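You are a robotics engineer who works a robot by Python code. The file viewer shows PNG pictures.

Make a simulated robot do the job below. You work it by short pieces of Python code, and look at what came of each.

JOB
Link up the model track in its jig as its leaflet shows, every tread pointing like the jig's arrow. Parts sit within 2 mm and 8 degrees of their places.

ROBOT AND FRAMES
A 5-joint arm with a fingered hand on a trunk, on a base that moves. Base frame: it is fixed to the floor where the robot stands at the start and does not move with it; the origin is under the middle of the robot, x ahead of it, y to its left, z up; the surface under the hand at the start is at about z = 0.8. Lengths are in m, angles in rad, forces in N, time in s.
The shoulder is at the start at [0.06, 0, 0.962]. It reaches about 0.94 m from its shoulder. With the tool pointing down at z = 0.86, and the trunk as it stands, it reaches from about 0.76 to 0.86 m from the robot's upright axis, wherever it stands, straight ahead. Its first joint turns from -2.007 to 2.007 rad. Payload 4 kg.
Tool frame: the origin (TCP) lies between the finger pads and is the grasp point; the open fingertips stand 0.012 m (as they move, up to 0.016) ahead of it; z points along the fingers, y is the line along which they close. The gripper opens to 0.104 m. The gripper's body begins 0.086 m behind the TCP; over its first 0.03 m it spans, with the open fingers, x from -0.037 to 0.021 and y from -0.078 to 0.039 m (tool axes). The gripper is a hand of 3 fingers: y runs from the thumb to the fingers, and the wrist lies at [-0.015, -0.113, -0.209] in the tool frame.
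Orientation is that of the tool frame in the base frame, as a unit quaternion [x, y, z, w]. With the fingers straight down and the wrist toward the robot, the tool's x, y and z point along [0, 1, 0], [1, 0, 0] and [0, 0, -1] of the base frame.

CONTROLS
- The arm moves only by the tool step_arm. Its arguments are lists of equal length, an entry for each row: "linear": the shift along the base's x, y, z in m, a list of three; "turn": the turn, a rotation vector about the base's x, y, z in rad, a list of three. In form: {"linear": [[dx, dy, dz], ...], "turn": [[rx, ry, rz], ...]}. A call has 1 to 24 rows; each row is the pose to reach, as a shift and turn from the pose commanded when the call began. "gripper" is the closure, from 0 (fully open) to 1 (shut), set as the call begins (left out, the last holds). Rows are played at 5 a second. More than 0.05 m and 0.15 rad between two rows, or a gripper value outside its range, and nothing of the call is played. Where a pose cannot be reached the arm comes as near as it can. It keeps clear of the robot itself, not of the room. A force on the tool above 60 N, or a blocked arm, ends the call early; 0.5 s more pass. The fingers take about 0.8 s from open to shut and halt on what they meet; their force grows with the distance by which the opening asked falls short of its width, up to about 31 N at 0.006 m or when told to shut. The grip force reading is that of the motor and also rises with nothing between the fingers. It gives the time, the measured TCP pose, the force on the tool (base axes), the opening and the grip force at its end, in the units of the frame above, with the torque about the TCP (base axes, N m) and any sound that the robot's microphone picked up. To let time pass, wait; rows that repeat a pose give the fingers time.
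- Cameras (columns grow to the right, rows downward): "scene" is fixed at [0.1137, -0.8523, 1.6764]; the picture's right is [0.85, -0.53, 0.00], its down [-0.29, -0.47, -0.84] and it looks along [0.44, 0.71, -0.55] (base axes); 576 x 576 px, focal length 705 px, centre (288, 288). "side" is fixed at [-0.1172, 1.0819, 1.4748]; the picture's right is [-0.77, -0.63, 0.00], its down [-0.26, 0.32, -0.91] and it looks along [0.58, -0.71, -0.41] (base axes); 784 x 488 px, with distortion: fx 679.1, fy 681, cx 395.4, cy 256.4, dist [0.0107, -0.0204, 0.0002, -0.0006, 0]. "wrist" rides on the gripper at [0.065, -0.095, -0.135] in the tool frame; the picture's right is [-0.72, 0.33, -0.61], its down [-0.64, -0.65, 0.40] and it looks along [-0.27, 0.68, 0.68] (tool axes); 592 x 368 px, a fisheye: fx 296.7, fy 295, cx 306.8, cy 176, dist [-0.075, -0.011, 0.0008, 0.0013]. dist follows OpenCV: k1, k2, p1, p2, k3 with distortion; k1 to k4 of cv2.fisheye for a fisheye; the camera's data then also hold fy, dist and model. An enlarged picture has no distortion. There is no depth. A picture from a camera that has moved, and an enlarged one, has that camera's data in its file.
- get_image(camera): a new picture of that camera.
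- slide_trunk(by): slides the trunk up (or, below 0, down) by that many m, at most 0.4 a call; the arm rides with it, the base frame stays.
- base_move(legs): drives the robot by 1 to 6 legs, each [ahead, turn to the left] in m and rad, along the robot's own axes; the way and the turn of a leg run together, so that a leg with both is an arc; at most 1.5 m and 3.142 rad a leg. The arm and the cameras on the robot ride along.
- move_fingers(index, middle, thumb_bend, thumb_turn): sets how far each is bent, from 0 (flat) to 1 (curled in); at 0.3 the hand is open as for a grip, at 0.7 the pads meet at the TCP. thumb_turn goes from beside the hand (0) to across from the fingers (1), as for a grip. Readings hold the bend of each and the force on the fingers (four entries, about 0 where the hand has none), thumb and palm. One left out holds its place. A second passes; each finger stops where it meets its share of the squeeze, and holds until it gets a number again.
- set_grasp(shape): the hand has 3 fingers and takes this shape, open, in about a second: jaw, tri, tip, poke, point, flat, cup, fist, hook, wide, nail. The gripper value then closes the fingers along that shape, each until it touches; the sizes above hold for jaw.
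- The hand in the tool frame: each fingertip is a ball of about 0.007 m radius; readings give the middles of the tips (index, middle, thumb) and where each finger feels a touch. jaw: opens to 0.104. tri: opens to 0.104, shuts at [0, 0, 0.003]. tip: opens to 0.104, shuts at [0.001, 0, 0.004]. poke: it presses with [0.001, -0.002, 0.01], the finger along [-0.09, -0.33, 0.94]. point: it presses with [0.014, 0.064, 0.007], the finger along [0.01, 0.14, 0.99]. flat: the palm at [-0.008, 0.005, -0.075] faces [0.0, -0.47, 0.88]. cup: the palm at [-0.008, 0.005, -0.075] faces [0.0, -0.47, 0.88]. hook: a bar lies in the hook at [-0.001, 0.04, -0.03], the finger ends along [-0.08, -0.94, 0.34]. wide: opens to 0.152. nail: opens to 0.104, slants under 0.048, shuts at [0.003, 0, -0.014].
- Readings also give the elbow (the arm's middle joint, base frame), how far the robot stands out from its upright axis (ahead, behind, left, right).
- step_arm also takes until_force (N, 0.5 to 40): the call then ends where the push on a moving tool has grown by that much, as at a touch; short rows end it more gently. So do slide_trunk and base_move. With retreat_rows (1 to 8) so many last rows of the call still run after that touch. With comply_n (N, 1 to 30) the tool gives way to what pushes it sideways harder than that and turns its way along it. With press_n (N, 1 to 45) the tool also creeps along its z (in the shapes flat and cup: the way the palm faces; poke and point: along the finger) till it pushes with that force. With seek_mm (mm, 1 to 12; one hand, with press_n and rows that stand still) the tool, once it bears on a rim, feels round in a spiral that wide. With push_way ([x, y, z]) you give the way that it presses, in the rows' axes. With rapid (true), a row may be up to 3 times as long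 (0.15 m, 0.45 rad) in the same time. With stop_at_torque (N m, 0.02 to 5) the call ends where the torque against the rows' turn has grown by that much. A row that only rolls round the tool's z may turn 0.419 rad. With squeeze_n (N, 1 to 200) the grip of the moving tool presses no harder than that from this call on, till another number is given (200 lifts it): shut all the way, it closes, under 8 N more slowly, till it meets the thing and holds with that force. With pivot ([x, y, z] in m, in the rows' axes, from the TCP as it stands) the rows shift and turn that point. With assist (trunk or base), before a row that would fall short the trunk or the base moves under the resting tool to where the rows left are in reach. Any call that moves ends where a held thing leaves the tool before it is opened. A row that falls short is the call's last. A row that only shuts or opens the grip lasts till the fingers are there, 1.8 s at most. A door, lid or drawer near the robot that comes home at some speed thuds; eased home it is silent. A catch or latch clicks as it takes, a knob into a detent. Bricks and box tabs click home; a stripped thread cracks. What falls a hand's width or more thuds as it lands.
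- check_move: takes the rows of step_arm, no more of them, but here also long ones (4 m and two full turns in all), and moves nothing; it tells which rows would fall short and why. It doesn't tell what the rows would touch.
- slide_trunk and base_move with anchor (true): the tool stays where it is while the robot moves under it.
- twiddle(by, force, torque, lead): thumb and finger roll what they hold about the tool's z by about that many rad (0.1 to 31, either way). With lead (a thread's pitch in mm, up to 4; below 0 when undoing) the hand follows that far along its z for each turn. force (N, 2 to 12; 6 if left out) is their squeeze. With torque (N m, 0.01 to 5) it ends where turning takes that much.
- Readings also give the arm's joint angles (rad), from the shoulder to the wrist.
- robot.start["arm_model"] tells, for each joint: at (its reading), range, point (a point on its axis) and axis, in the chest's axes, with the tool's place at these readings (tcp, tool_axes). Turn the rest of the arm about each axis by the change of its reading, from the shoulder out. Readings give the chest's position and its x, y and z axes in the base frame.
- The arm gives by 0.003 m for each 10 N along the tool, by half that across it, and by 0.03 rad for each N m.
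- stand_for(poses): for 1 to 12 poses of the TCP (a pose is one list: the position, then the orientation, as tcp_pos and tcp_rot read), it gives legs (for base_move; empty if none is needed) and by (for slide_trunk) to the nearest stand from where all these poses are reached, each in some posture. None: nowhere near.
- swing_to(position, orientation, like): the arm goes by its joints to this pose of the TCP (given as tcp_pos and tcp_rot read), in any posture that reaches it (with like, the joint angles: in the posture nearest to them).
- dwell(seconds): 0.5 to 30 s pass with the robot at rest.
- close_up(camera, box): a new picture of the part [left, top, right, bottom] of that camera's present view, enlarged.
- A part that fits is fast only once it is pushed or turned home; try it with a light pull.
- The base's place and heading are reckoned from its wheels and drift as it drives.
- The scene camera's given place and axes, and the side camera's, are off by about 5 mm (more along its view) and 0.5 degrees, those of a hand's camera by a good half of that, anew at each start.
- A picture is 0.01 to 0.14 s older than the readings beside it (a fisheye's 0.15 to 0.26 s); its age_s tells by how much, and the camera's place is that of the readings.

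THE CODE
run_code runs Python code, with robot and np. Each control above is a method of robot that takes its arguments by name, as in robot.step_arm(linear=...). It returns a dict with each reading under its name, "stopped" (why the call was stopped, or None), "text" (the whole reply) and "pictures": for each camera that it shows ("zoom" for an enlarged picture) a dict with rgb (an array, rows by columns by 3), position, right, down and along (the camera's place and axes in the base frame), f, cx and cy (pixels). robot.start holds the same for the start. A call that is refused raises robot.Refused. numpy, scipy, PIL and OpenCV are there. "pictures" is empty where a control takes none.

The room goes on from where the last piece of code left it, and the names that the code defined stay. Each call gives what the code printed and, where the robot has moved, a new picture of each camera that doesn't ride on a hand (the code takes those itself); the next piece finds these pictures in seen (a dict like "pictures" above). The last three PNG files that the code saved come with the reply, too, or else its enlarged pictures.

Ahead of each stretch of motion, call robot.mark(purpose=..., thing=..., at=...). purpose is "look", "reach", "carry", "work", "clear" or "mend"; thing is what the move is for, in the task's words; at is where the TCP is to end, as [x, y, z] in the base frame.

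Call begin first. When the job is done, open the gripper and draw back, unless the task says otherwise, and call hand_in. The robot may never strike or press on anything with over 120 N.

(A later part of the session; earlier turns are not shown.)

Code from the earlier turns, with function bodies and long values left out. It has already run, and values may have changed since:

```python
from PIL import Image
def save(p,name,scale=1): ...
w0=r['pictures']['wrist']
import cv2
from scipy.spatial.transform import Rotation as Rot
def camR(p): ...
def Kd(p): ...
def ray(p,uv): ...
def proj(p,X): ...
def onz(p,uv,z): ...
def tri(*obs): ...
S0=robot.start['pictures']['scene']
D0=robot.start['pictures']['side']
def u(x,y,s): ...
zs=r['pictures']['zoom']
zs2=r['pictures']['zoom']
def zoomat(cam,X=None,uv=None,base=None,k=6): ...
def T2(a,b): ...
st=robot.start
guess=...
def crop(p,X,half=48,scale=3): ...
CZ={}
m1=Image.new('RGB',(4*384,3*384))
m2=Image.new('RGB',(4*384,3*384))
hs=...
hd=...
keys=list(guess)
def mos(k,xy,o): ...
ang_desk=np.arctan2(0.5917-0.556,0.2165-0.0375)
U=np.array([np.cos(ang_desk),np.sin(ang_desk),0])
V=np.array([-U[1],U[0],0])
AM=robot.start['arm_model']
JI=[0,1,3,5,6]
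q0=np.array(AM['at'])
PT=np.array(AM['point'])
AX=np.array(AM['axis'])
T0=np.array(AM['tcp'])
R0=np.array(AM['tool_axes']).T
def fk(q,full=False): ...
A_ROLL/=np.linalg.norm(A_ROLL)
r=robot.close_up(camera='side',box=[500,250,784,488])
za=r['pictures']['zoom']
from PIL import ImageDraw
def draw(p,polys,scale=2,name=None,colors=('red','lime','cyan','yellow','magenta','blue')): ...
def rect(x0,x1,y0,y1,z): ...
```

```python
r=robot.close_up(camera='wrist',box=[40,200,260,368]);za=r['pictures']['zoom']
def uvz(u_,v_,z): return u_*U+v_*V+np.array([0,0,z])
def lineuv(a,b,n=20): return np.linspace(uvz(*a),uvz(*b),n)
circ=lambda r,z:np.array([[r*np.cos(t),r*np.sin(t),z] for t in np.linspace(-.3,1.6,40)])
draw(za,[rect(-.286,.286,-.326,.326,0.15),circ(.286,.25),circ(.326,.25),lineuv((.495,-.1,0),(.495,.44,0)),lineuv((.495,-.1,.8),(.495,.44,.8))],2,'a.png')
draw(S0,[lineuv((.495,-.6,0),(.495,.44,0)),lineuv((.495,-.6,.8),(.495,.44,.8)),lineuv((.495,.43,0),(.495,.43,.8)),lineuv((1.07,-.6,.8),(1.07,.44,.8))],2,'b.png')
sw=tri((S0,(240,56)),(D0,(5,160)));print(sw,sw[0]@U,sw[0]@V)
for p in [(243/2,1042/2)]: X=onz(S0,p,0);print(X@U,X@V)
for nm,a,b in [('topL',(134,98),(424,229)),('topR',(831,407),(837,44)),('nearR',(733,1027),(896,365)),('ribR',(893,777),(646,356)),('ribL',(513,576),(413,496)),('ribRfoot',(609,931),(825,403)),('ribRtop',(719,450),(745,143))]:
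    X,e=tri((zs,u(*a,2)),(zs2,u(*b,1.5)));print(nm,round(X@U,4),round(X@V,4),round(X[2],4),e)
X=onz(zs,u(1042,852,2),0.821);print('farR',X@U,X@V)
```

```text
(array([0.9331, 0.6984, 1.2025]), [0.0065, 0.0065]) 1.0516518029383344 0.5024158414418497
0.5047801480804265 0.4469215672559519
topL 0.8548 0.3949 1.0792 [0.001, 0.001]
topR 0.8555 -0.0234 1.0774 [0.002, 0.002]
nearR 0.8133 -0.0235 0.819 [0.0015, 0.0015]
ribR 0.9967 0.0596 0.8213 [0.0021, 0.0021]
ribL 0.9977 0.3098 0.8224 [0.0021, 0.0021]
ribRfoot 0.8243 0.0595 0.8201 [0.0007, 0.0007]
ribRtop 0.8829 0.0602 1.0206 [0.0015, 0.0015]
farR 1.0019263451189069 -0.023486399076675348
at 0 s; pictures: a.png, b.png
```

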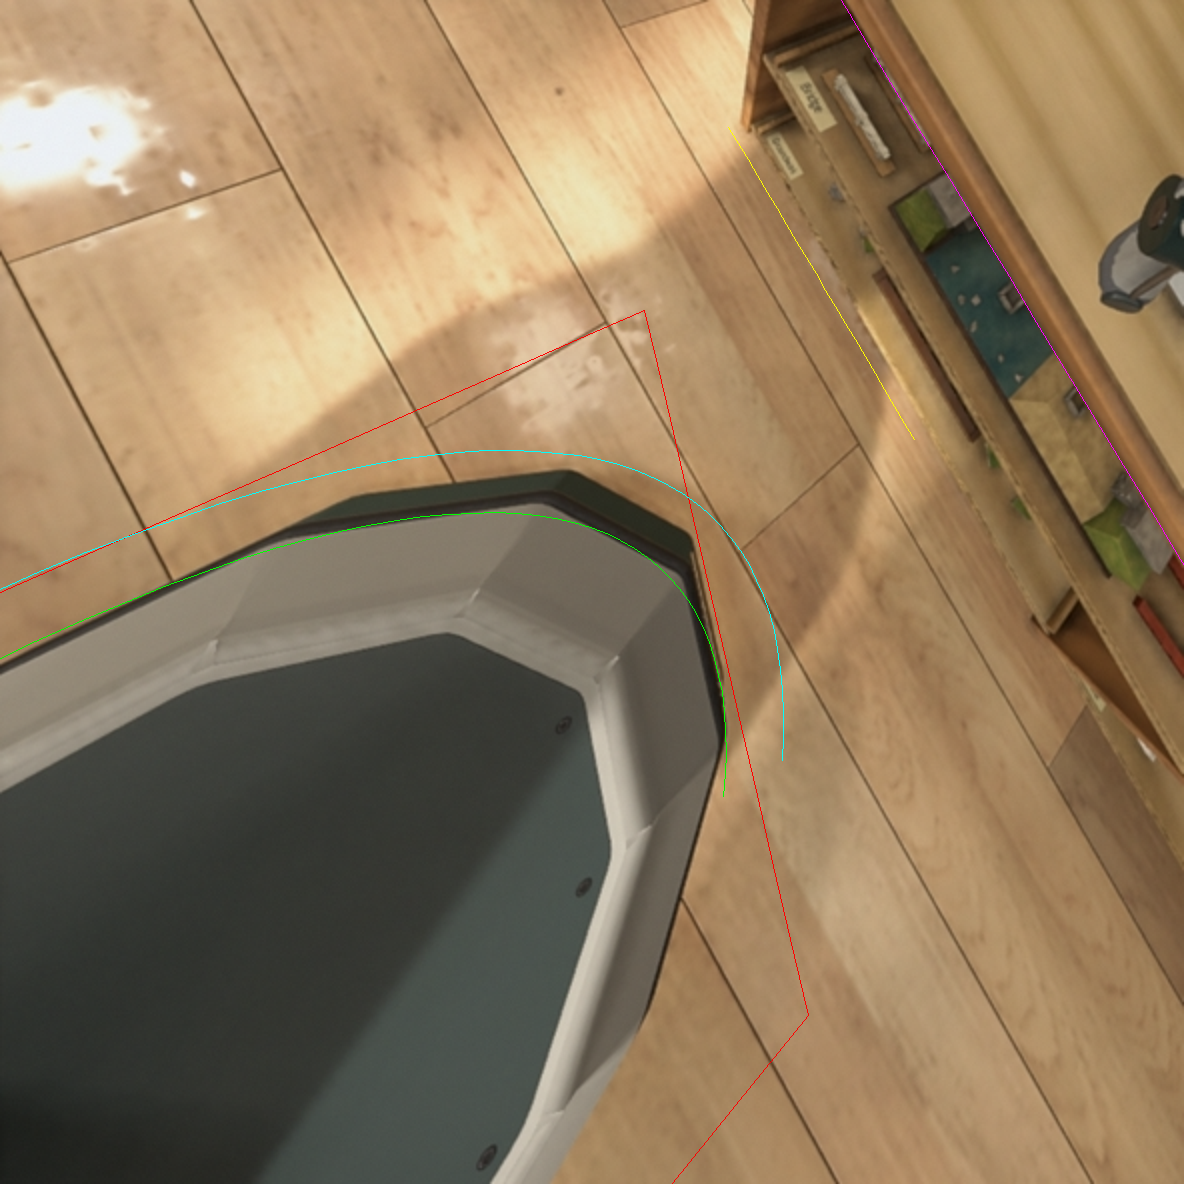

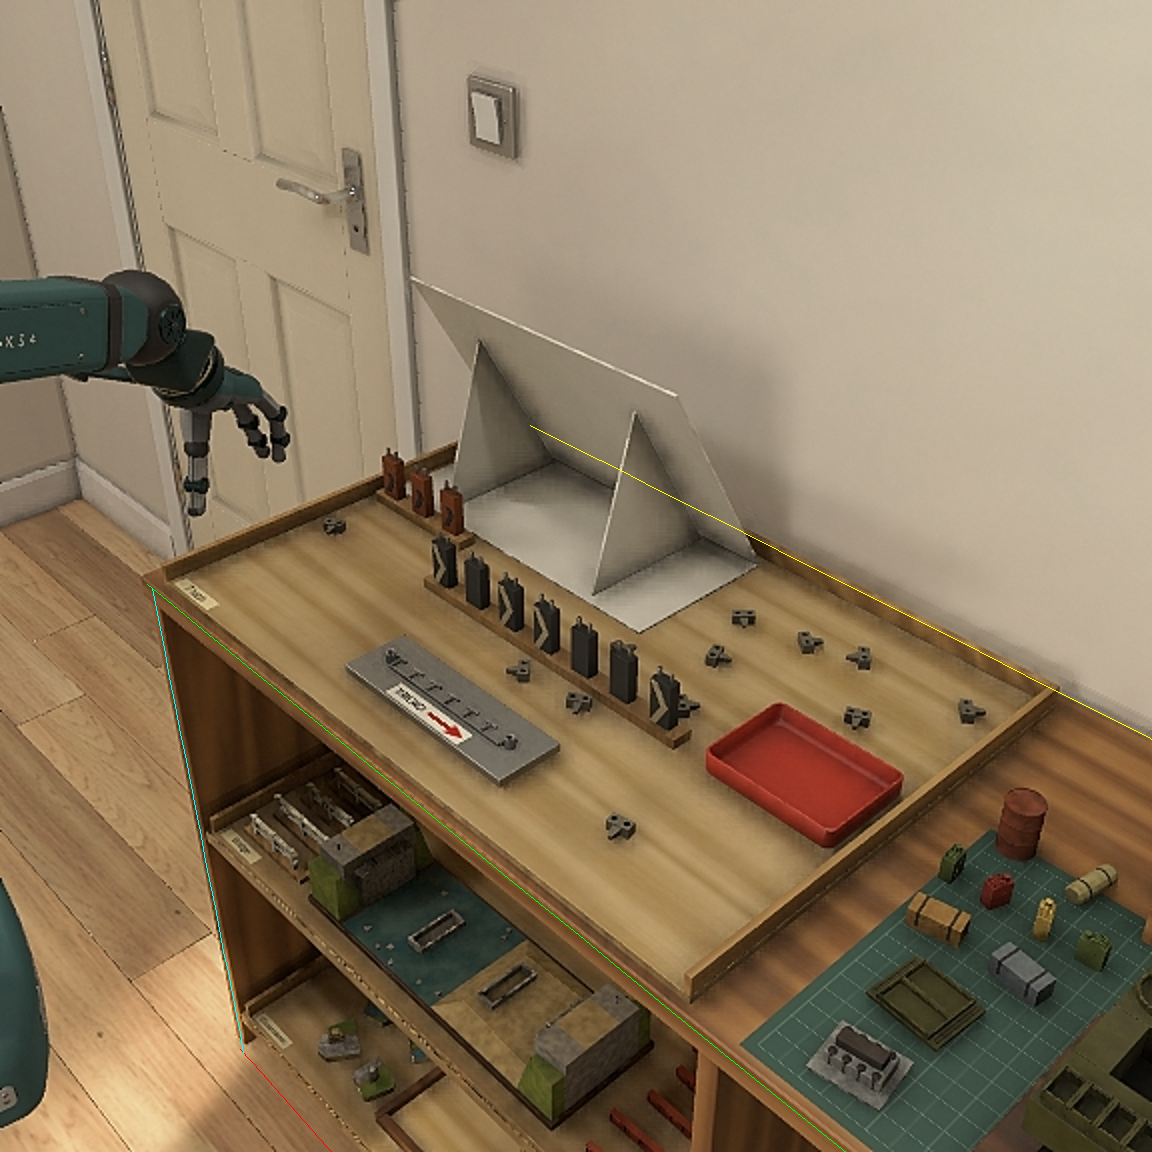

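```python
from scipy.optimize import minimize, least_squares
def Rz(a): return Rot.from_rotvec([0,0,a]).as_matrix()
Rt0=Rot.from_quat(st['tcp_rot']).as_matrix()
CAM_P=Rt0.T@(w0['position']-np.array(st['tcp_pos']));CAM_R=Rt0.T@camR(w0);print(CAM_P,CAM_R)
def wcam(p,R):
    c=dict(w0);Rc=R@CAM_R;c['position']=p+R@CAM_P;c['right'],c['down'],c['along']=Rc.T;return c
free=np.array([(50,400),(145,30),(1070,20),(1160,200),(1160,290),(1090,330),(960,250),(820,205),(760,235),(610,320),(630,390),(670,420),(615,510),(480,620),(480,680),(550,720),(130,720),(60,560)],np.float32)/2
SPH=np.array([(0.006,0.058,0.003,.01),(-0.011,0.058,0.004,.01),(0,-0.058,0.002,.011),(0.015,0.05,-0.04,.013),(-0.02,0.063,-0.04,.013),(0,-0.045,-0.05,.017),(-0.005,0.005,-0.095,.038),(-0.01,-0.04,-0.125,.045),(-0.015,-0.071,-0.153,.06),(-0.015,-0.113,-0.209,.06),(0.065,-0.095,-0.135,.035)])
B0=uvz(1.002,-0.0235,0.821);BU=uvz(0.855,-0.0235,1.078)-B0;BV=V*0.418;BN=np.cross(BV,BU);BN/=np.linalg.norm(BN);BN*=np.sign(BN[2]);print(BN)
G=np.array([B0+a*BU+b*BV for a in np.linspace(.03,.95,5) for b in np.linspace(.03,.97,7)])
def dboard(X):
    d=X-B0;a=np.clip(d@BU/(BU@BU),0,1);b=np.clip(d@BV/(BV@BV),0,1);return np.linalg.norm(d-a[:,None]*BU-b[:,None]*BV,axis=1)
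BASE=uvz(0.195,-0.03,0);HEAD=ang_desk
def q7(x): return np.array([x[0],x[1],0,x[2],0,x[3],x[4]])
def world(q,h,base=None,head=None):
    base=BASE if base is None else base;head=HEAD if head is None else head
    p,R,pts=fk(q,True);Rb=Rz(head);o=np.array([base[0],base[1],h]);return o+Rb@p,Rb@R,[o+Rb@x for x in pts]
lo=np.array([-1.9,-.3,.15,-1.98,-2.95,1.0]);hi=np.array([1.9,2.6,2.5,1.98,2.95,1.45])
def lookcost(x,verbose=False):
    p,R,pts=world(q7(x),x[5]);c=wcam(p,R)
    px=proj(c,G);inside=np.array([cv2.pointPolygonTest(free,(float(a),float(b)),True) for a,b in px])
    d=c['position']-G;dist=np.linalg.norm(d,axis=1);cosi=d@BN/dist;res=296*6*cosi/dist/1000
    S=p+SPH[:,:3]@R.T;arm=np.linspace(pts[2],pts[3],6)
    clr=min((dboard(S)-SPH[:,3]).min(),(1.06-S@U-SPH[:,3]).min(),(dboard(arm)-.06).min())
    if verbose: print('res',res.min(),res.mean(),'inside',inside.min(),'clr',clr,'cam',c['position']@U,c['position']@V,c['position'][2],'cos',cosi.min())
    return -res.min()-0.2*res.mean()+0.02*np.maximum(0,-inside).sum()+200*max(0,0.025-clr)+50*np.maximum(0,lo-x).sum()+50*np.maximum(0,x-hi).sum()
rng=np.random.default_rng(0);sol=[]
for i in range(14):
    x0=np.array([rng.uniform(-.5,0),rng.uniform(1,1.4),.3,rng.uniform(1,1.8),rng.uniform(-2.9,2.9),rng.uniform(1.1,1.4)])
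    r=minimize(lookcost,x0,method='Nelder-Mead',options=dict(maxfev=1200));sol.append((r.fun,r.x))
sol.sort(key=lambda s:s[0])
for f,x in sol[:8]: print(round(f,2),x);lookcost(x,True)
```

```text
[ 0.0649 -0.0952 -0.1351] [[-0.7204 -0.64   -0.2674]
 [ 0.3268 -0.6532  0.6831]
 [-0.6118  0.4046  0.6796]]
[0.8513 0.1698 0.4965]
-2.15 [-0.2784  1.3911  0.3501  1.6691  1.848   1.3762]
res 1.53901944371884 3.074690928593019 inside 0.0001220703125 clr 0.025000453774706805 cam 0.9837369131136704 0.1854726639300438 1.2866328980199775 cos 0.43197423272991536
-1.93 [-0.2017  1.3187  0.3679  1.8205  1.2424  1.3305]
res 1.3531239084518998 2.882255582679385 inside 0.00016433167946075438 clr 0.025000020804377444 cam 0.9604551766863771 0.1694660598764145 1.2861773921110393 cos 0.3853475374611097
-1.92 [-0.1548  1.1477  0.4128  1.8248  1.5677  1.233 ]
res 1.3358811272734186 2.932140593120433 inside 0.0002976257336534705 clr 0.0267044292105997 cam 0.9811265809008403 0.1138416616204268 1.2920501382151097 cos 0.4028530502845333
-1.73 [-0.0895  1.465   0.1852  1.5963  1.0882  1.4467]
res 1.2530591478944877 2.3799964277329493 inside -0.0 clr 0.03135760978706573 cam 0.993489473227513 0.10016729281213398 1.3788891112207762 cos 0.43614315606632237
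-1.39 [-0.3729  1.3401  0.2855  1.231  -2.2257  1.3382]
res 0.9625072373149864 2.1130209617135147 inside 3.9088052865461116e-05 clr 0.03207866809769934 cam 0.9068071436798067 0.14692935148801245 1.3174483831688018 cos 0.29799793627318116
-1.37 [-0.0386  1.3959  0.1501  1.4718  0.3748  1.4499]
res 1.0121160171985302 1.8330608763663523 inside -0.4585394201831082 clr 0.0255943318967237 cam 0.9554691317258787 0.08243210195772753 1.4490235513047156 cos 0.3932950886201359
-1.34 [-0.2953  1.5361  0.2488  1.0814 -2.1315  1.45  ]
res 0.9058946567480538 2.1541364671461407 inside 0.004925204940030444 clr 0.025000091653988876 cam 0.9102921617901323 0.0981236013873767 1.3041575353646329 cos 0.2859312224237136
-1.29 [-0.2734  1.4512  0.1664  1.2356 -1.9593  1.3365]
res 0.850605951631725 2.2100624328272085 inside 0.0002443737848141607 clr 0.02882457139604989 cam 0.9036111205039414 0.091412759148072 1.2756990550674494 cos 0.25927195132821274
at 0 s; pictures: none, as the robot has not moved
```

```python
hi[5]=1.33
def lookcost2(x):
    p,R,pts=world(q7(x),x[5]);S=p+SPH[:,:3]@R.T
    clr=min((dboard(S)-SPH[:,3]).min(),(1.06-S@U-SPH[:,3]).min())
    return lookcost(x)+200*max(0,0.035-clr)
best=None
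for x0 in [sol[0][1],sol[1][1],sol[2][1]]:
    x=x0.copy();x[5]=min(x[5],1.32)
    for it in range(3): r=minimize(lookcost2,x,method='Nelder-Mead',options=dict(maxfev=1500));x=r.x
    print(r.fun,x);lookcost(x,True)
    if best is None or r.fun<best[0]: best=(r.fun,x)
XL=best[1]
# keep start-pose wrist zooms for calibration
CAL0=[robot.close_up(camera='wrist',box=b)['pictures']['zoom'] for b in ([215,85,335,160],[330,260,490,368],[235,270,335,345],[290,125,390,205])]
LOG=[]
def show(r,keys=('clock','tcp_pos','tcp_rot','ft_force','moment','grip_width','bend','finger forces','fingertips','joint angles','stopped')):
    for k in keys: print(k,r.get(k),end=' | ')
    print()
robot.mark(purpose='look',thing="the track's leaflet",at=[0.462,0.305,round(1.0195+XL[5]-0.962,3)])
r=robot.slide_trunk(by=round(float(XL[5]-0.9622),3));print(r['text'])
p=world(q7(XL),XL[5])[0]
robot.mark(purpose='look',thing="the track's leaflet",at=[round(float(v),3) for v in p])
r=robot.base_move(legs=[[0.10,0.0],[0.097,round(float(ang_desk+0.002),4)]]);print(r['text']);last=r
```

```text
-2.1067417450300594 [-0.2857  1.3037  0.3529  1.7163  1.9153  1.328 ]
res 1.515214757144002 2.957634939430287 inside 0.050447728083859 clr 0.03500122503043342 cam 0.9846493996273256 0.18550068195800473 1.3006240278815269 cos 0.4362543414802286
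-2.095757733230373 [-0.2515  1.2612  0.4403  1.6418  1.7719  1.3275]
res 1.5007832582886516 2.974872374708607 inside 0.008061046279093292 clr 0.03500224281298356 cam 0.9875006458104836 0.1719653981025144 1.3006460381496032 cos 0.4365843233690946
-2.118509879783108 [-0.2503  1.3175  0.3374  1.7006  1.767   1.3291]
res 1.5176256139426918 3.0044213292020823 inside 0.00035135783669219876 clr 0.03500025878577597 cam 0.9897699018313687 0.17204570224756635 1.299032766917056 cos 0.4401632478033361
clock: 4.8
tcp_pos: [0.4612, 0.3042, 1.3848]
tcp_rot: [0.463, 0.886, 0.002, -0.004]
ft_force: [0.3, 0.6, 0.0]
moment: [-0.01, 0.02, 0.04]
grip_width: 0.1037
grasp_force: 0.0
shape: jaw
bend: [0.3, 0.3, 0.3, 0.97]
finger forces: [0.1, 0.0, 0.0, 0.0, 0.0, 0.0]
fingertips: [[0.0058, 0.0583, 0.0026], [-0.0108, 0.0586, 0.004], [-0.0003, -0.0585, 0.0023]]
joint angles: [-0.618, 0.012, 0.0, 1.871, 0.0, 0.614, 0.016]
elbow: [0.0933, 0.0214, 1.6688]
trunk travel left (down, up): [-0.842, 0.148]
robot x, y, heading: [0.0003, -0.0008, -0.002]
stands out: [0.535, 0.286, 0.354, 0.326]
chest position: [0.0002, 0.0003, 1.3303]
chest axes: [[1.0, 0.0, 0.0], [0.0, 1.0, -0.0001], [0.0, 0.0001, 1.0]]
clock: 7.0
tcp_pos: [0.5892, 0.3991, 1.3861]
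tcp_rot: [0.374, 0.928, 0.002, -0.004]
ft_force: [-0.4, -0.4, -0.1]
moment: [-0.02, 0.0, -0.03]
grip_width: 0.1037
grasp_force: 0.0
shape: jaw
bend: [0.3, 0.3, 0.3, 0.97]
finger forces: [0.0, 0.0, 0.1, 0.1, 0.0, 0.1]
fingertips: [[0.0058, 0.0583, 0.0026], [-0.0108, 0.0586, 0.004], [-0.0003, -0.0585, 0.0023]]
joint angles: [-0.618, 0.01, 0.0, 1.868, 0.0, 0.616, 0.014]
elbow: [0.2819, 0.0513, 1.6659]
trunk travel left (down, up): [-0.842, 0.148]
robot x, y, heading: [0.1949, 0.0146, 0.205]
stands out: [0.537, 0.286, 0.354, 0.326]
chest position: [0.1952, 0.0106, 1.3295]
chest axes: [[0.9803, 0.1973, -0.0006], [-0.1973, 0.9803, -0.0004], [0.0005, 0.0005, 1.0]]
at 7 s; pictures: scene, side, 043_zoom.png, 044_zoom.png, 045_zoom.png
```

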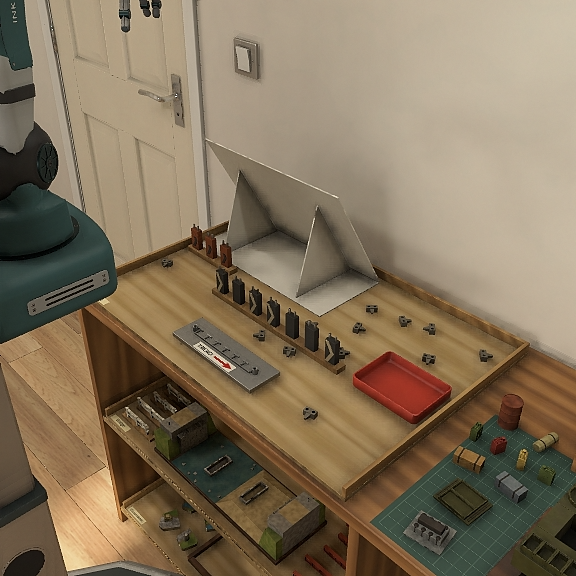

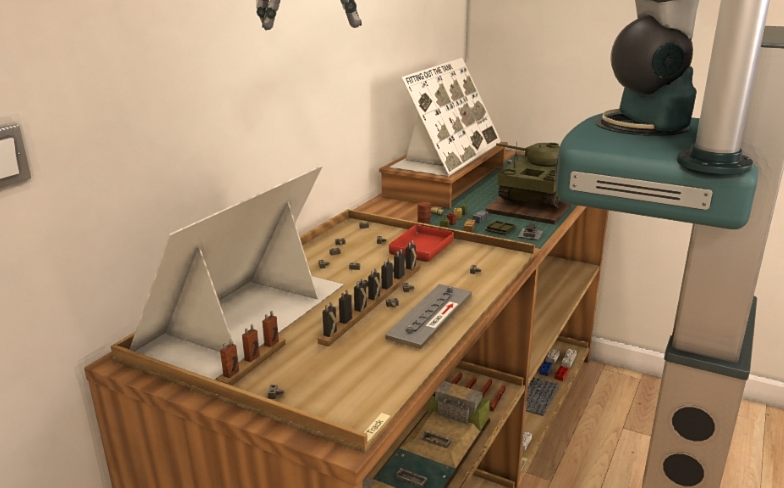

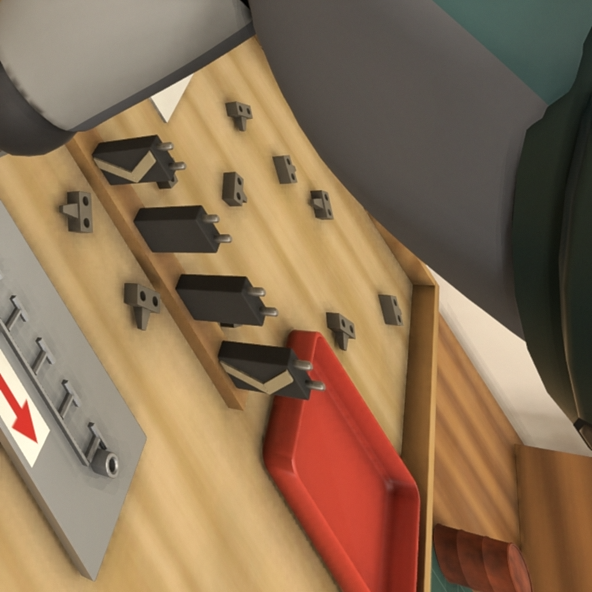

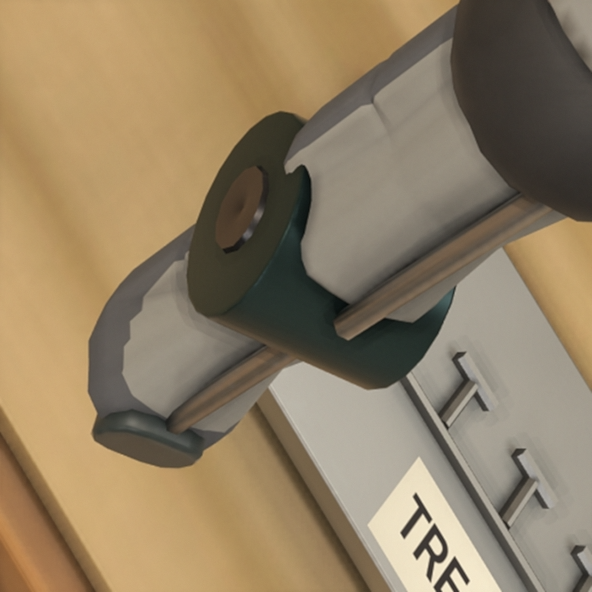

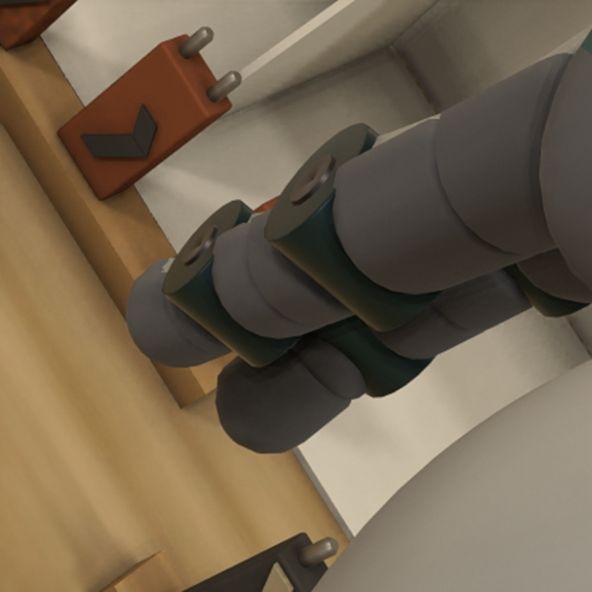

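```python
def pose(r): return np.array(r['tcp_pos'],float),Rot.from_quat(r['tcp_rot']).as_matrix()
def chest_from(r):
    p,R=pose(r);pf,Rf=fk(np.array(r['joint angles']));Rb=R@Rf.T;yaw=np.arctan2(Rb[1,0],Rb[0,0])
    return p-Rz(yaw)@pf,yaw
print(chest_from(last),chest_from(st))
r=robot.get_image(camera='wrist');w1=r['pictures']['wrist'];print(r.keys())
draw(w1,[np.array([B0,B0+BU,B0+BU+BV,B0+BV,B0]),lineuv((1.06,-.4,.8),(1.06,.44,.8))]+[CZ[k]['X'][None] for k in CZ],2,'a.png')
BASE=np.array([0.195,0.0115,0]);HEAD=0.1986;HCH=1.3295
qa=np.array(last['joint angles']);qb=q7(XL)
def clearance(q,h):
    p,R,pts=world(q,h);S=p+SPH[:,:3]@R.T;arm=np.linspace(pts[2],pts[3],6)
    return round((dboard(S)-SPH[:,3]).min(),3),round((1.06-S@U-SPH[:,3]).min(),3),round((dboard(arm)-.06).min(),3)
for t in np.linspace(0,1,11):
    q=qa+(qb-qa)*t;p,R,_=world(q,HCH);print(round(t,1),round(p@U,3),round(p@V,3),round(p[2],3),clearance(q,HCH))
```

```text
(array([0.1962, 0.0097, 1.3275]), np.float64(0.19763525891563694)) (array([0.    , 0.0006, 0.9624]), np.float64(-0.0010102074600662116))
dict_keys(['stopped', 'text', 'taken', 'pictures'])
0.0 0.655 0.279 1.388 (np.float64(0.329), np.float64(0.329), np.float64(0.532))
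0.1 0.687 0.285 1.38 (np.float64(0.302), np.float64(0.29), np.float64(0.511))
0.2 0.72 0.288 1.369 (np.float64(0.275), np.float64(0.254), np.float64(0.487))
0.3 0.753 0.288 1.353 (np.float64(0.246), np.float64(0.222), np.float64(0.462))
0.4 0.784 0.283 1.333 (np.float64(0.218), np.float64(0.196), np.float64(0.436))
0.5 0.813 0.274 1.31 (np.float64(0.188), np.float64(0.172), np.float64(0.408))
0.6 0.838 0.261 1.283 (np.float64(0.159), np.float64(0.148), np.float64(0.379))
0.7 0.86 0.244 1.253 (np.float64(0.129), np.float64(0.118), np.float64(0.35))
0.8 0.876 0.223 1.22 (np.float64(0.099), np.float64(0.082), np.float64(0.319))
0.9 0.887 0.198 1.186 (np.float64(0.067), np.float64(0.055), np.float64(0.284))
1.0 0.89 0.17 1.151 (np.float64(0.035), np.float64(0.037), np.float64(0.246))
at 7 s; pictures: a.png
```

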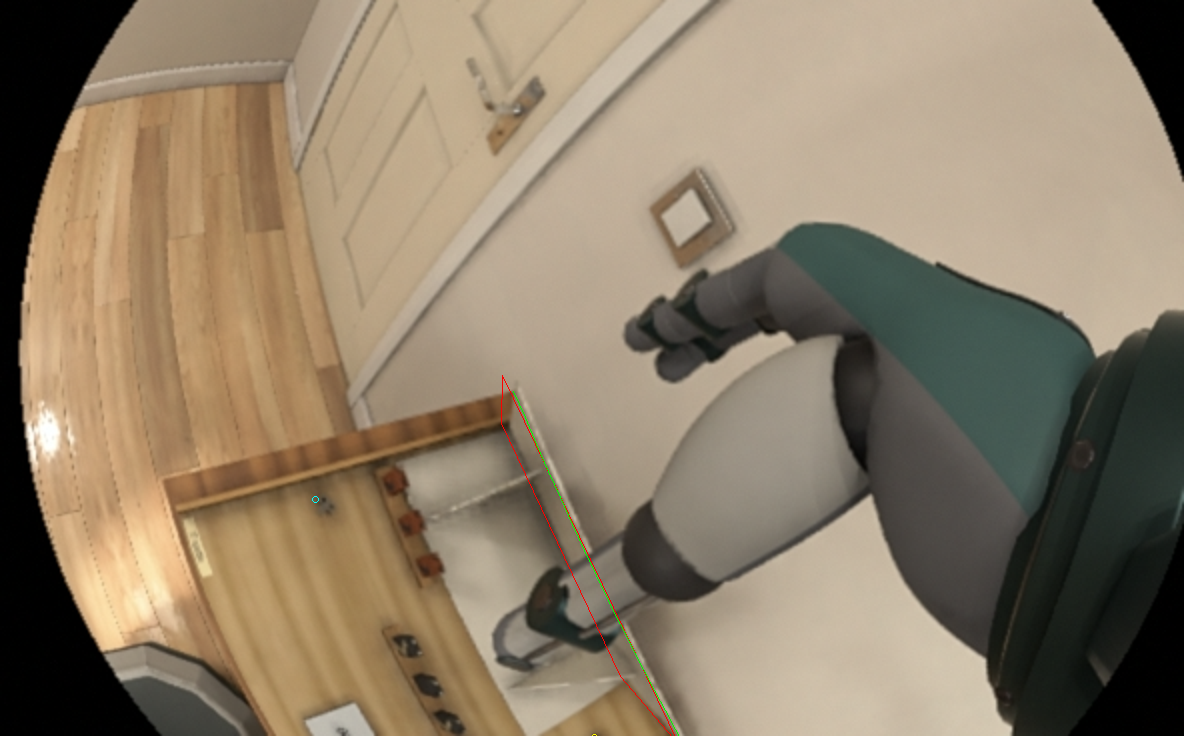

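```python
BASE=np.array([0.1958,0.0102,0]);HEAD=0.198;HCH=1.3285
CMD=list(pose(last))
def rows_of(poses,ref=None):
    p0,R0_=ref or CMD
    return [[float(v) for v in p-p0] for p,R in poses],[[float(v) for v in Rot.from_matrix(R@R0_.T).as_rotvec()] for p,R in poses]
def play(poses,**kw):
    global last
    lin,trn=rows_of(poses)
    r=robot.step_arm(linear=lin,turn=trn,**kw);last=r;LOG.append(r)
    if r['stopped'] is None: CMD[:]=poses[-1]
    else: CMD[:]=pose(r)
    return r
def resample(fine,dl=0.04,da=0.135,ease=True):
    # fine: dense list of poses; returns rows with limited steps and soft start/stop
    s=[0]
    for (p,R),(p2,R2) in zip(fine[:-1],fine[1:]):
        s.append(s[-1]+max(np.linalg.norm(p2-p)/dl,Rot.from_matrix(R2@R.T).magnitude()/da))
    s=np.array(s);n=max(1,int(np.ceil(s[-1]+(1.0 if ease and s[-1]>1.5 else 0))))
    w=np.ones(n)
    if ease and n>2: w[0]=w[-1]=0.5
    t=np.cumsum(w)/w.sum()*s[-1];out=[]
    for x in t:
        i=min(max(np.searchsorted(s,x)-1,0),len(s)-2);f=(x-s[i])/max(s[i+1]-s[i],1e-9);f=min(f,1)
        (p,R),(p2,R2)=fine[i],fine[i+1]
        out.append((p+(p2-p)*f,Rot.from_rotvec(Rot.from_matrix(R2@R.T).as_rotvec()*f).as_matrix()@R))
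    return out
fine=[world(qa+(qb-qa)*t,HCH)[:2] for t in np.linspace(0,1,100)]
rows=resample(fine);print(len(rows))
lin,trn=rows_of(rows);print(robot.check_move(linear=lin,turn=trn)['text'])
r=play(rows);print(r['text'])
print(pose(r)[0]-CMD[0],Rot.from_matrix(pose(r)[1]@CMD[1].T).as_rotvec())
w2=robot.get_image(camera='wrist')['pictures']['wrist'];save(w2,'a.png',2)
```

```text
18
every row is in reach
fingertips at the last pose, as now bent (base frame): [[0.849, 0.294, 1.115], [0.833, 0.29, 1.117], [0.834, 0.389, 1.182]]
clock: 11.0
tcp_pos: [0.8387, 0.3378, 1.1509]
tcp_rot: [0.946, 0.086, -0.135, -0.281]
ft_force: [0.5, -0.3, 0.9]
moment: [0.03, -0.01, 0.01]
grip_width: 0.1037
grasp_force: 0.1
shape: jaw
bend: [0.3, 0.3, 0.3, 0.97]
finger forces: [0.0, 0.1, 0.1, 0.1, 0.1, 0.0]
fingertips: [[0.0058, 0.0583, 0.0026], [-0.0108, 0.0586, 0.004], [-0.0003, -0.0585, 0.0023]]
joint angles: [-0.248, 1.288, 0.0, 0.393, 0.0, 1.674, 1.768]
elbow: [0.5582, 0.1651, 1.3865]
joints allow a turn about the tool's z of: [0.0, 0.0]
trunk travel left (down, up): [-0.842, 0.148]
robot x, y, heading: [0.1948, 0.0146, 0.205]
stands out: [0.817, 0.286, 0.326, 0.326]
chest position: [0.1947, 0.0101, 1.3296]
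chest axes: [[0.9803, 0.1976, -0.0002], [-0.1976, 0.9803, -0.0002], [0.0002, 0.0002, 1.0]]
[-0.0022 -0.0012  0.0006] [ 0.0001 -0.001  -0.0012]
at 11 s; pictures: scene, side, a.png
```

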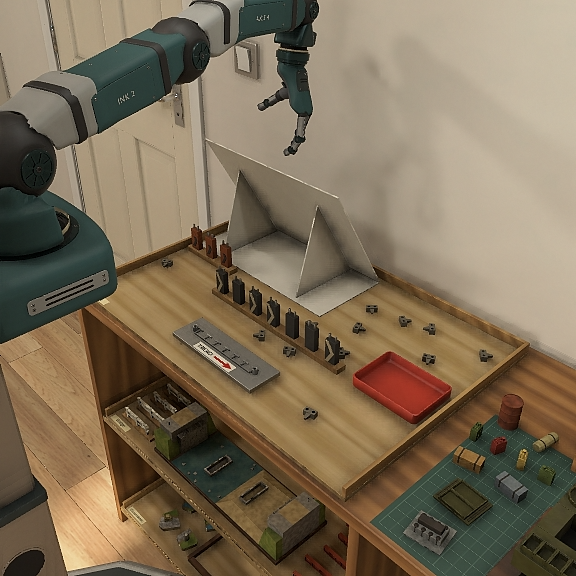

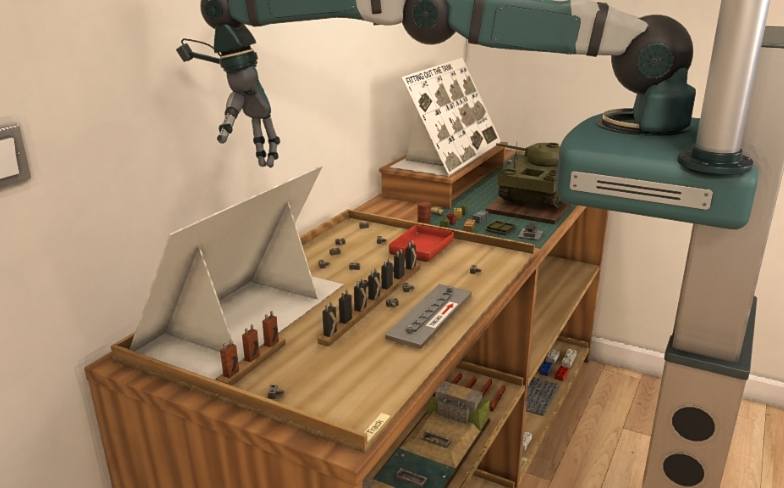

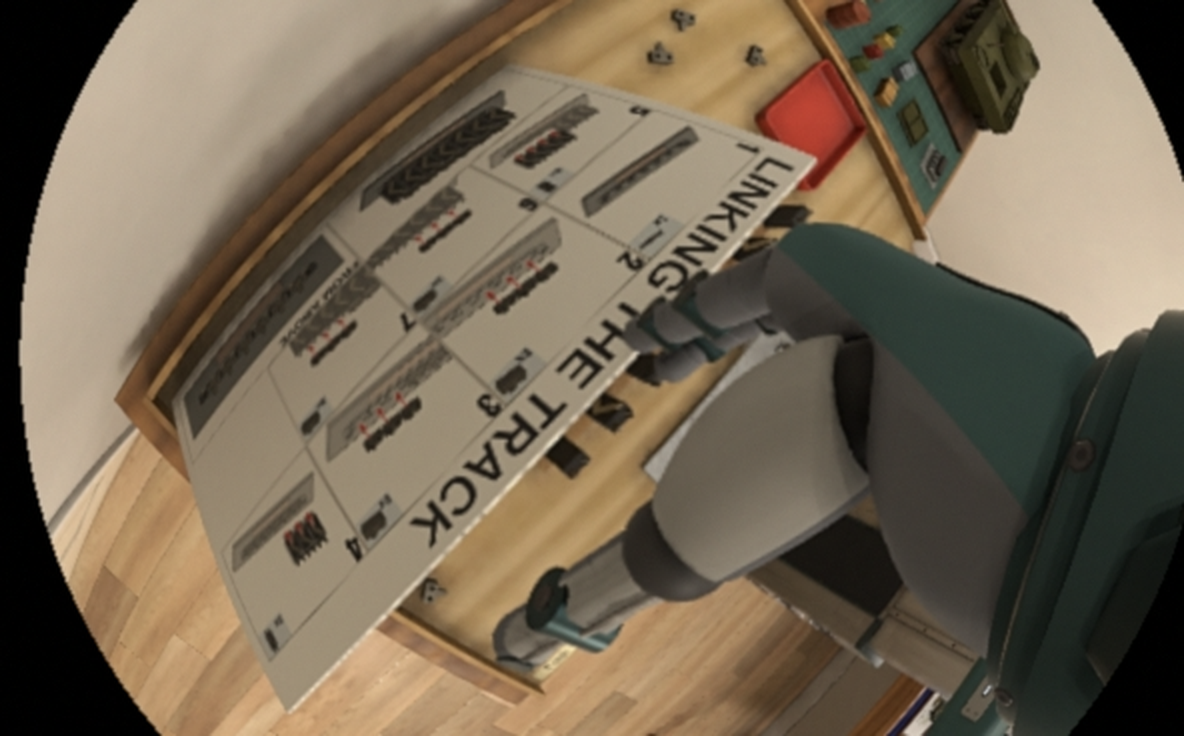

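```python
# refine board plane pose from its four corners in the wrist picture
cor=np.array([u(513,65,2),u(817,158,2),u(290,711,2),u(171,402,2)])
Cw=np.array([B0,B0+BU,B0+BU+BV,B0+BV]);cm=Cw.mean(0)
def tf(x,X): return (X-cm)@Rot.from_rotvec(x[:3]).as_matrix().T+cm+x[3:]
rs=least_squares(lambda x:np.r_[(proj(w2,tf(x,Cw))-cor).ravel(),x[:3]*30,x[3:]*50],np.zeros(6));print(rs.x,rs.fun[:8])
xb=rs.x
Wd,Hd=2508,1776
aa,bb=np.meshgrid(np.linspace(1,0,Hd),np.linspace(0,1,Wd),indexing='ij')
PX=tf(xb,B0+aa.reshape(-1,1)*BU+bb.reshape(-1,1)*BV)
page=np.zeros((Hd*Wd,3),np.uint8);bestd=np.full(Hd*Wd,1e9);tiles=[]
for x0 in range(70,400,55):
    for y0 in range(20,340,55):
        c=np.array([x0+32,y0+32]);
        if cv2.pointPolygonTest(cor.astype(np.float32),(float(c[0]),float(c[1])),True)<-32: continue
        z=robot.close_up(camera='wrist',box=[x0,y0,x0+64,min(y0+64,368)])['pictures']['zoom'];tiles.append(z)
        cc=(PX-z['position'])@camR(z);q=cc[:,:2]/cc[:,2:]*z['f']+[z['cx'],z['cy']]
        h,w=z['rgb'].shape[:2];d=np.maximum(abs(q[:,0]-w/2)/w,abs(q[:,1]-h/2)/h);ok=(d<0.495)&(d<bestd)&(cc[:,2]>0)
        im=cv2.remap(z['rgb'],q[:,0].reshape(Hd,Wd).astype(np.float32),q[:,1].reshape(Hd,Wd).astype(np.float32),cv2.INTER_CUBIC).reshape(-1,3)
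        page[ok]=im[ok];bestd[ok]=d[ok]
page=page.reshape(Hd,Wd,3);print(len(tiles))
pg=Image.fromarray(np.clip(page*1.5,0,255).astype(np.uint8));pg.save('/tmp/page.png')
pg.resize((1568,1110),Image.LANCZOS).save('a.png')
```

```text
[ 0.0017  0.0017 -0.0431  0.0122 -0.0192 -0.0069] [-0.4001 -0.0567  0.1233  0.0364 -0.0431  0.1024  0.335  -0.0727]
25
at 11 s; pictures: a.png
```

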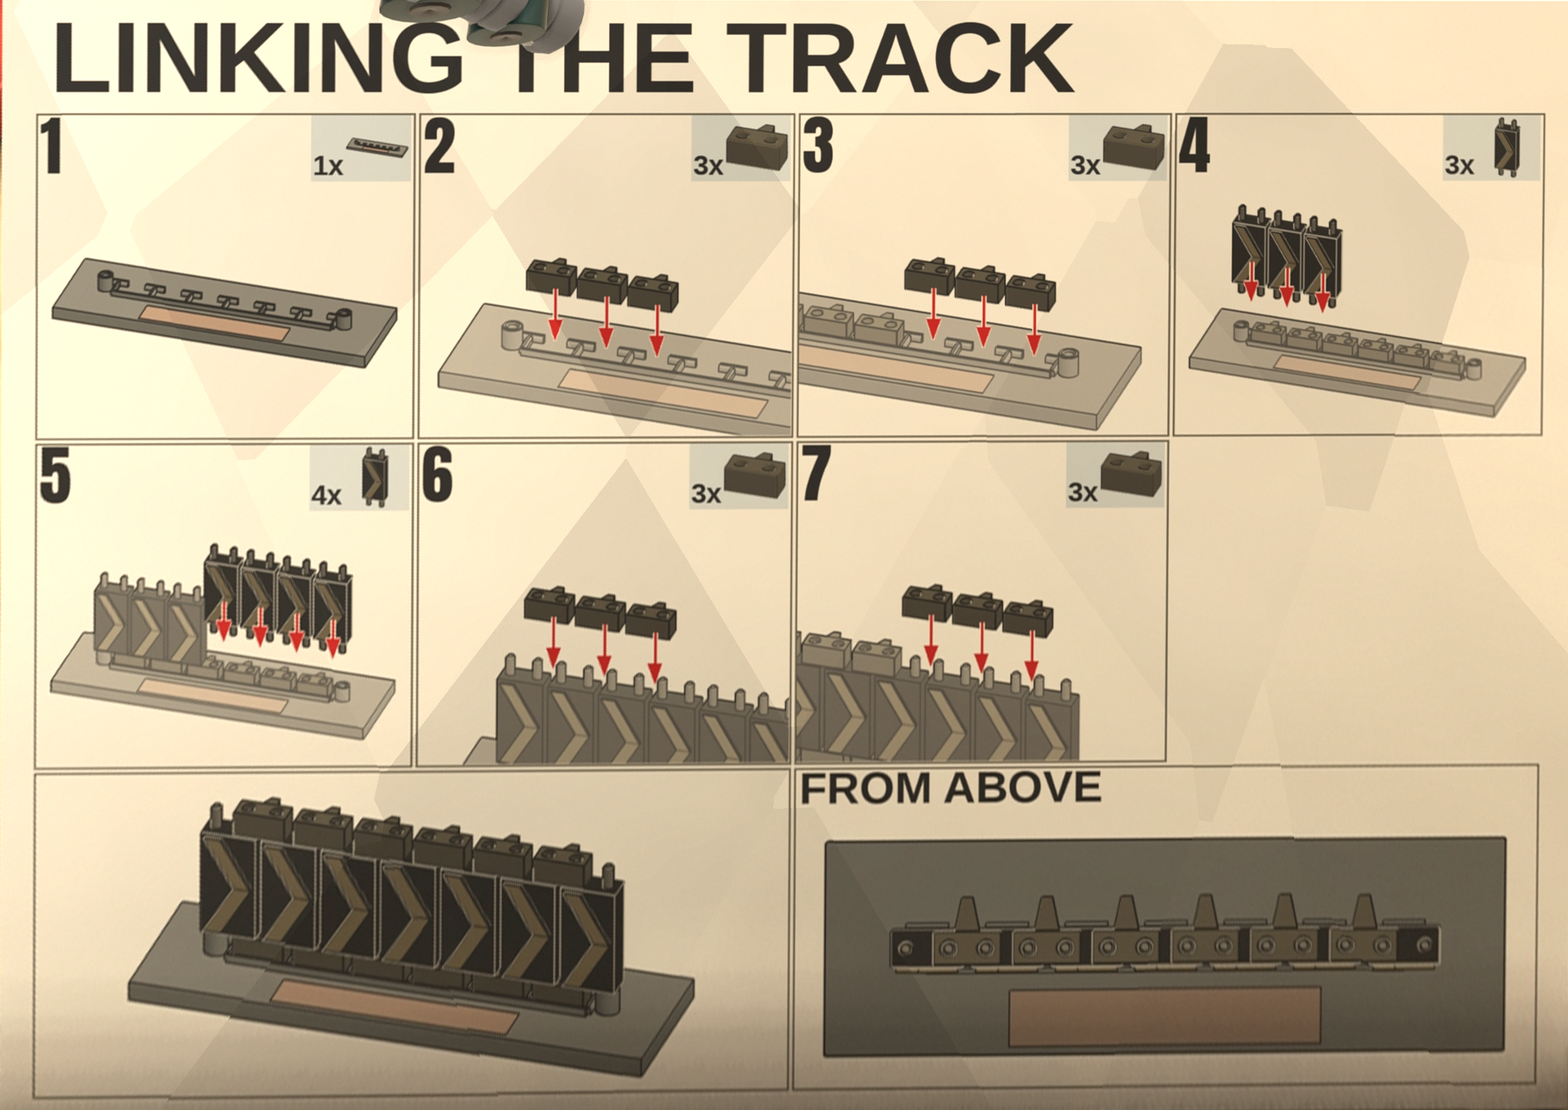

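```python
pg.crop((1280,1230,2480,1750)).resize((1560,676),Image.LANCZOS).save('a.png')
LOOK=dict(r=last,w=w2)
zl1=robot.close_up(camera='wrist',box=[350,85,420,155])['pictures']['zoom']
zl2=robot.close_up(camera='wrist',box=[265,170,340,245])['pictures']['zoom']
zl3=robot.close_up(camera='wrist',box=[320,0,390,50])['pictures']['zoom']
zl4=robot.close_up(camera='wrist',box=[185,265,250,330])['pictures']['zoom']
m=Image.new('RGB',(1184,1184))
for i,z in enumerate((zl1,zl2,zl3,zl4)): m.paste(Image.fromarray(np.clip(z['rgb']*1.4,0,255).astype(np.uint8)),((i%2)*592,(i//2)*592));print(z['f'],z['rgb'].shape)
m.save('b.png')
LOOK['s']=zoomat('scene',uv=(285,120));LOOK['d']=zoomat('side',uv=(248,130))
m=Image.new('RGB',(1360,576));m.paste(Image.fromarray(LOOK['s']['rgb']),(0,0));m.paste(Image.fromarray(LOOK['d']['rgb']),(576,0));m.save('c.png')
p,R=pose(last);tips=p+np.array(last['fingertips'])@R.T;print(proj(LOOK['s'],tips),proj(LOOK['d'],tips)+[576,0])
```

```text
2130.2 (592, 592, 3)
2208.5 (592, 592, 3)
1979.6 (592, 592, 3)
1791.1 (592, 592, 3)
[[373.8681 493.3734]
 [339.2872 500.5506]
 [190.1111 232.6269]] [[1051.6352  441.0119]
 [1094.5881  441.215 ]
 [ 811.4531  298.5301]]
at 11 s; pictures: a.png, b.png, c.png
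```

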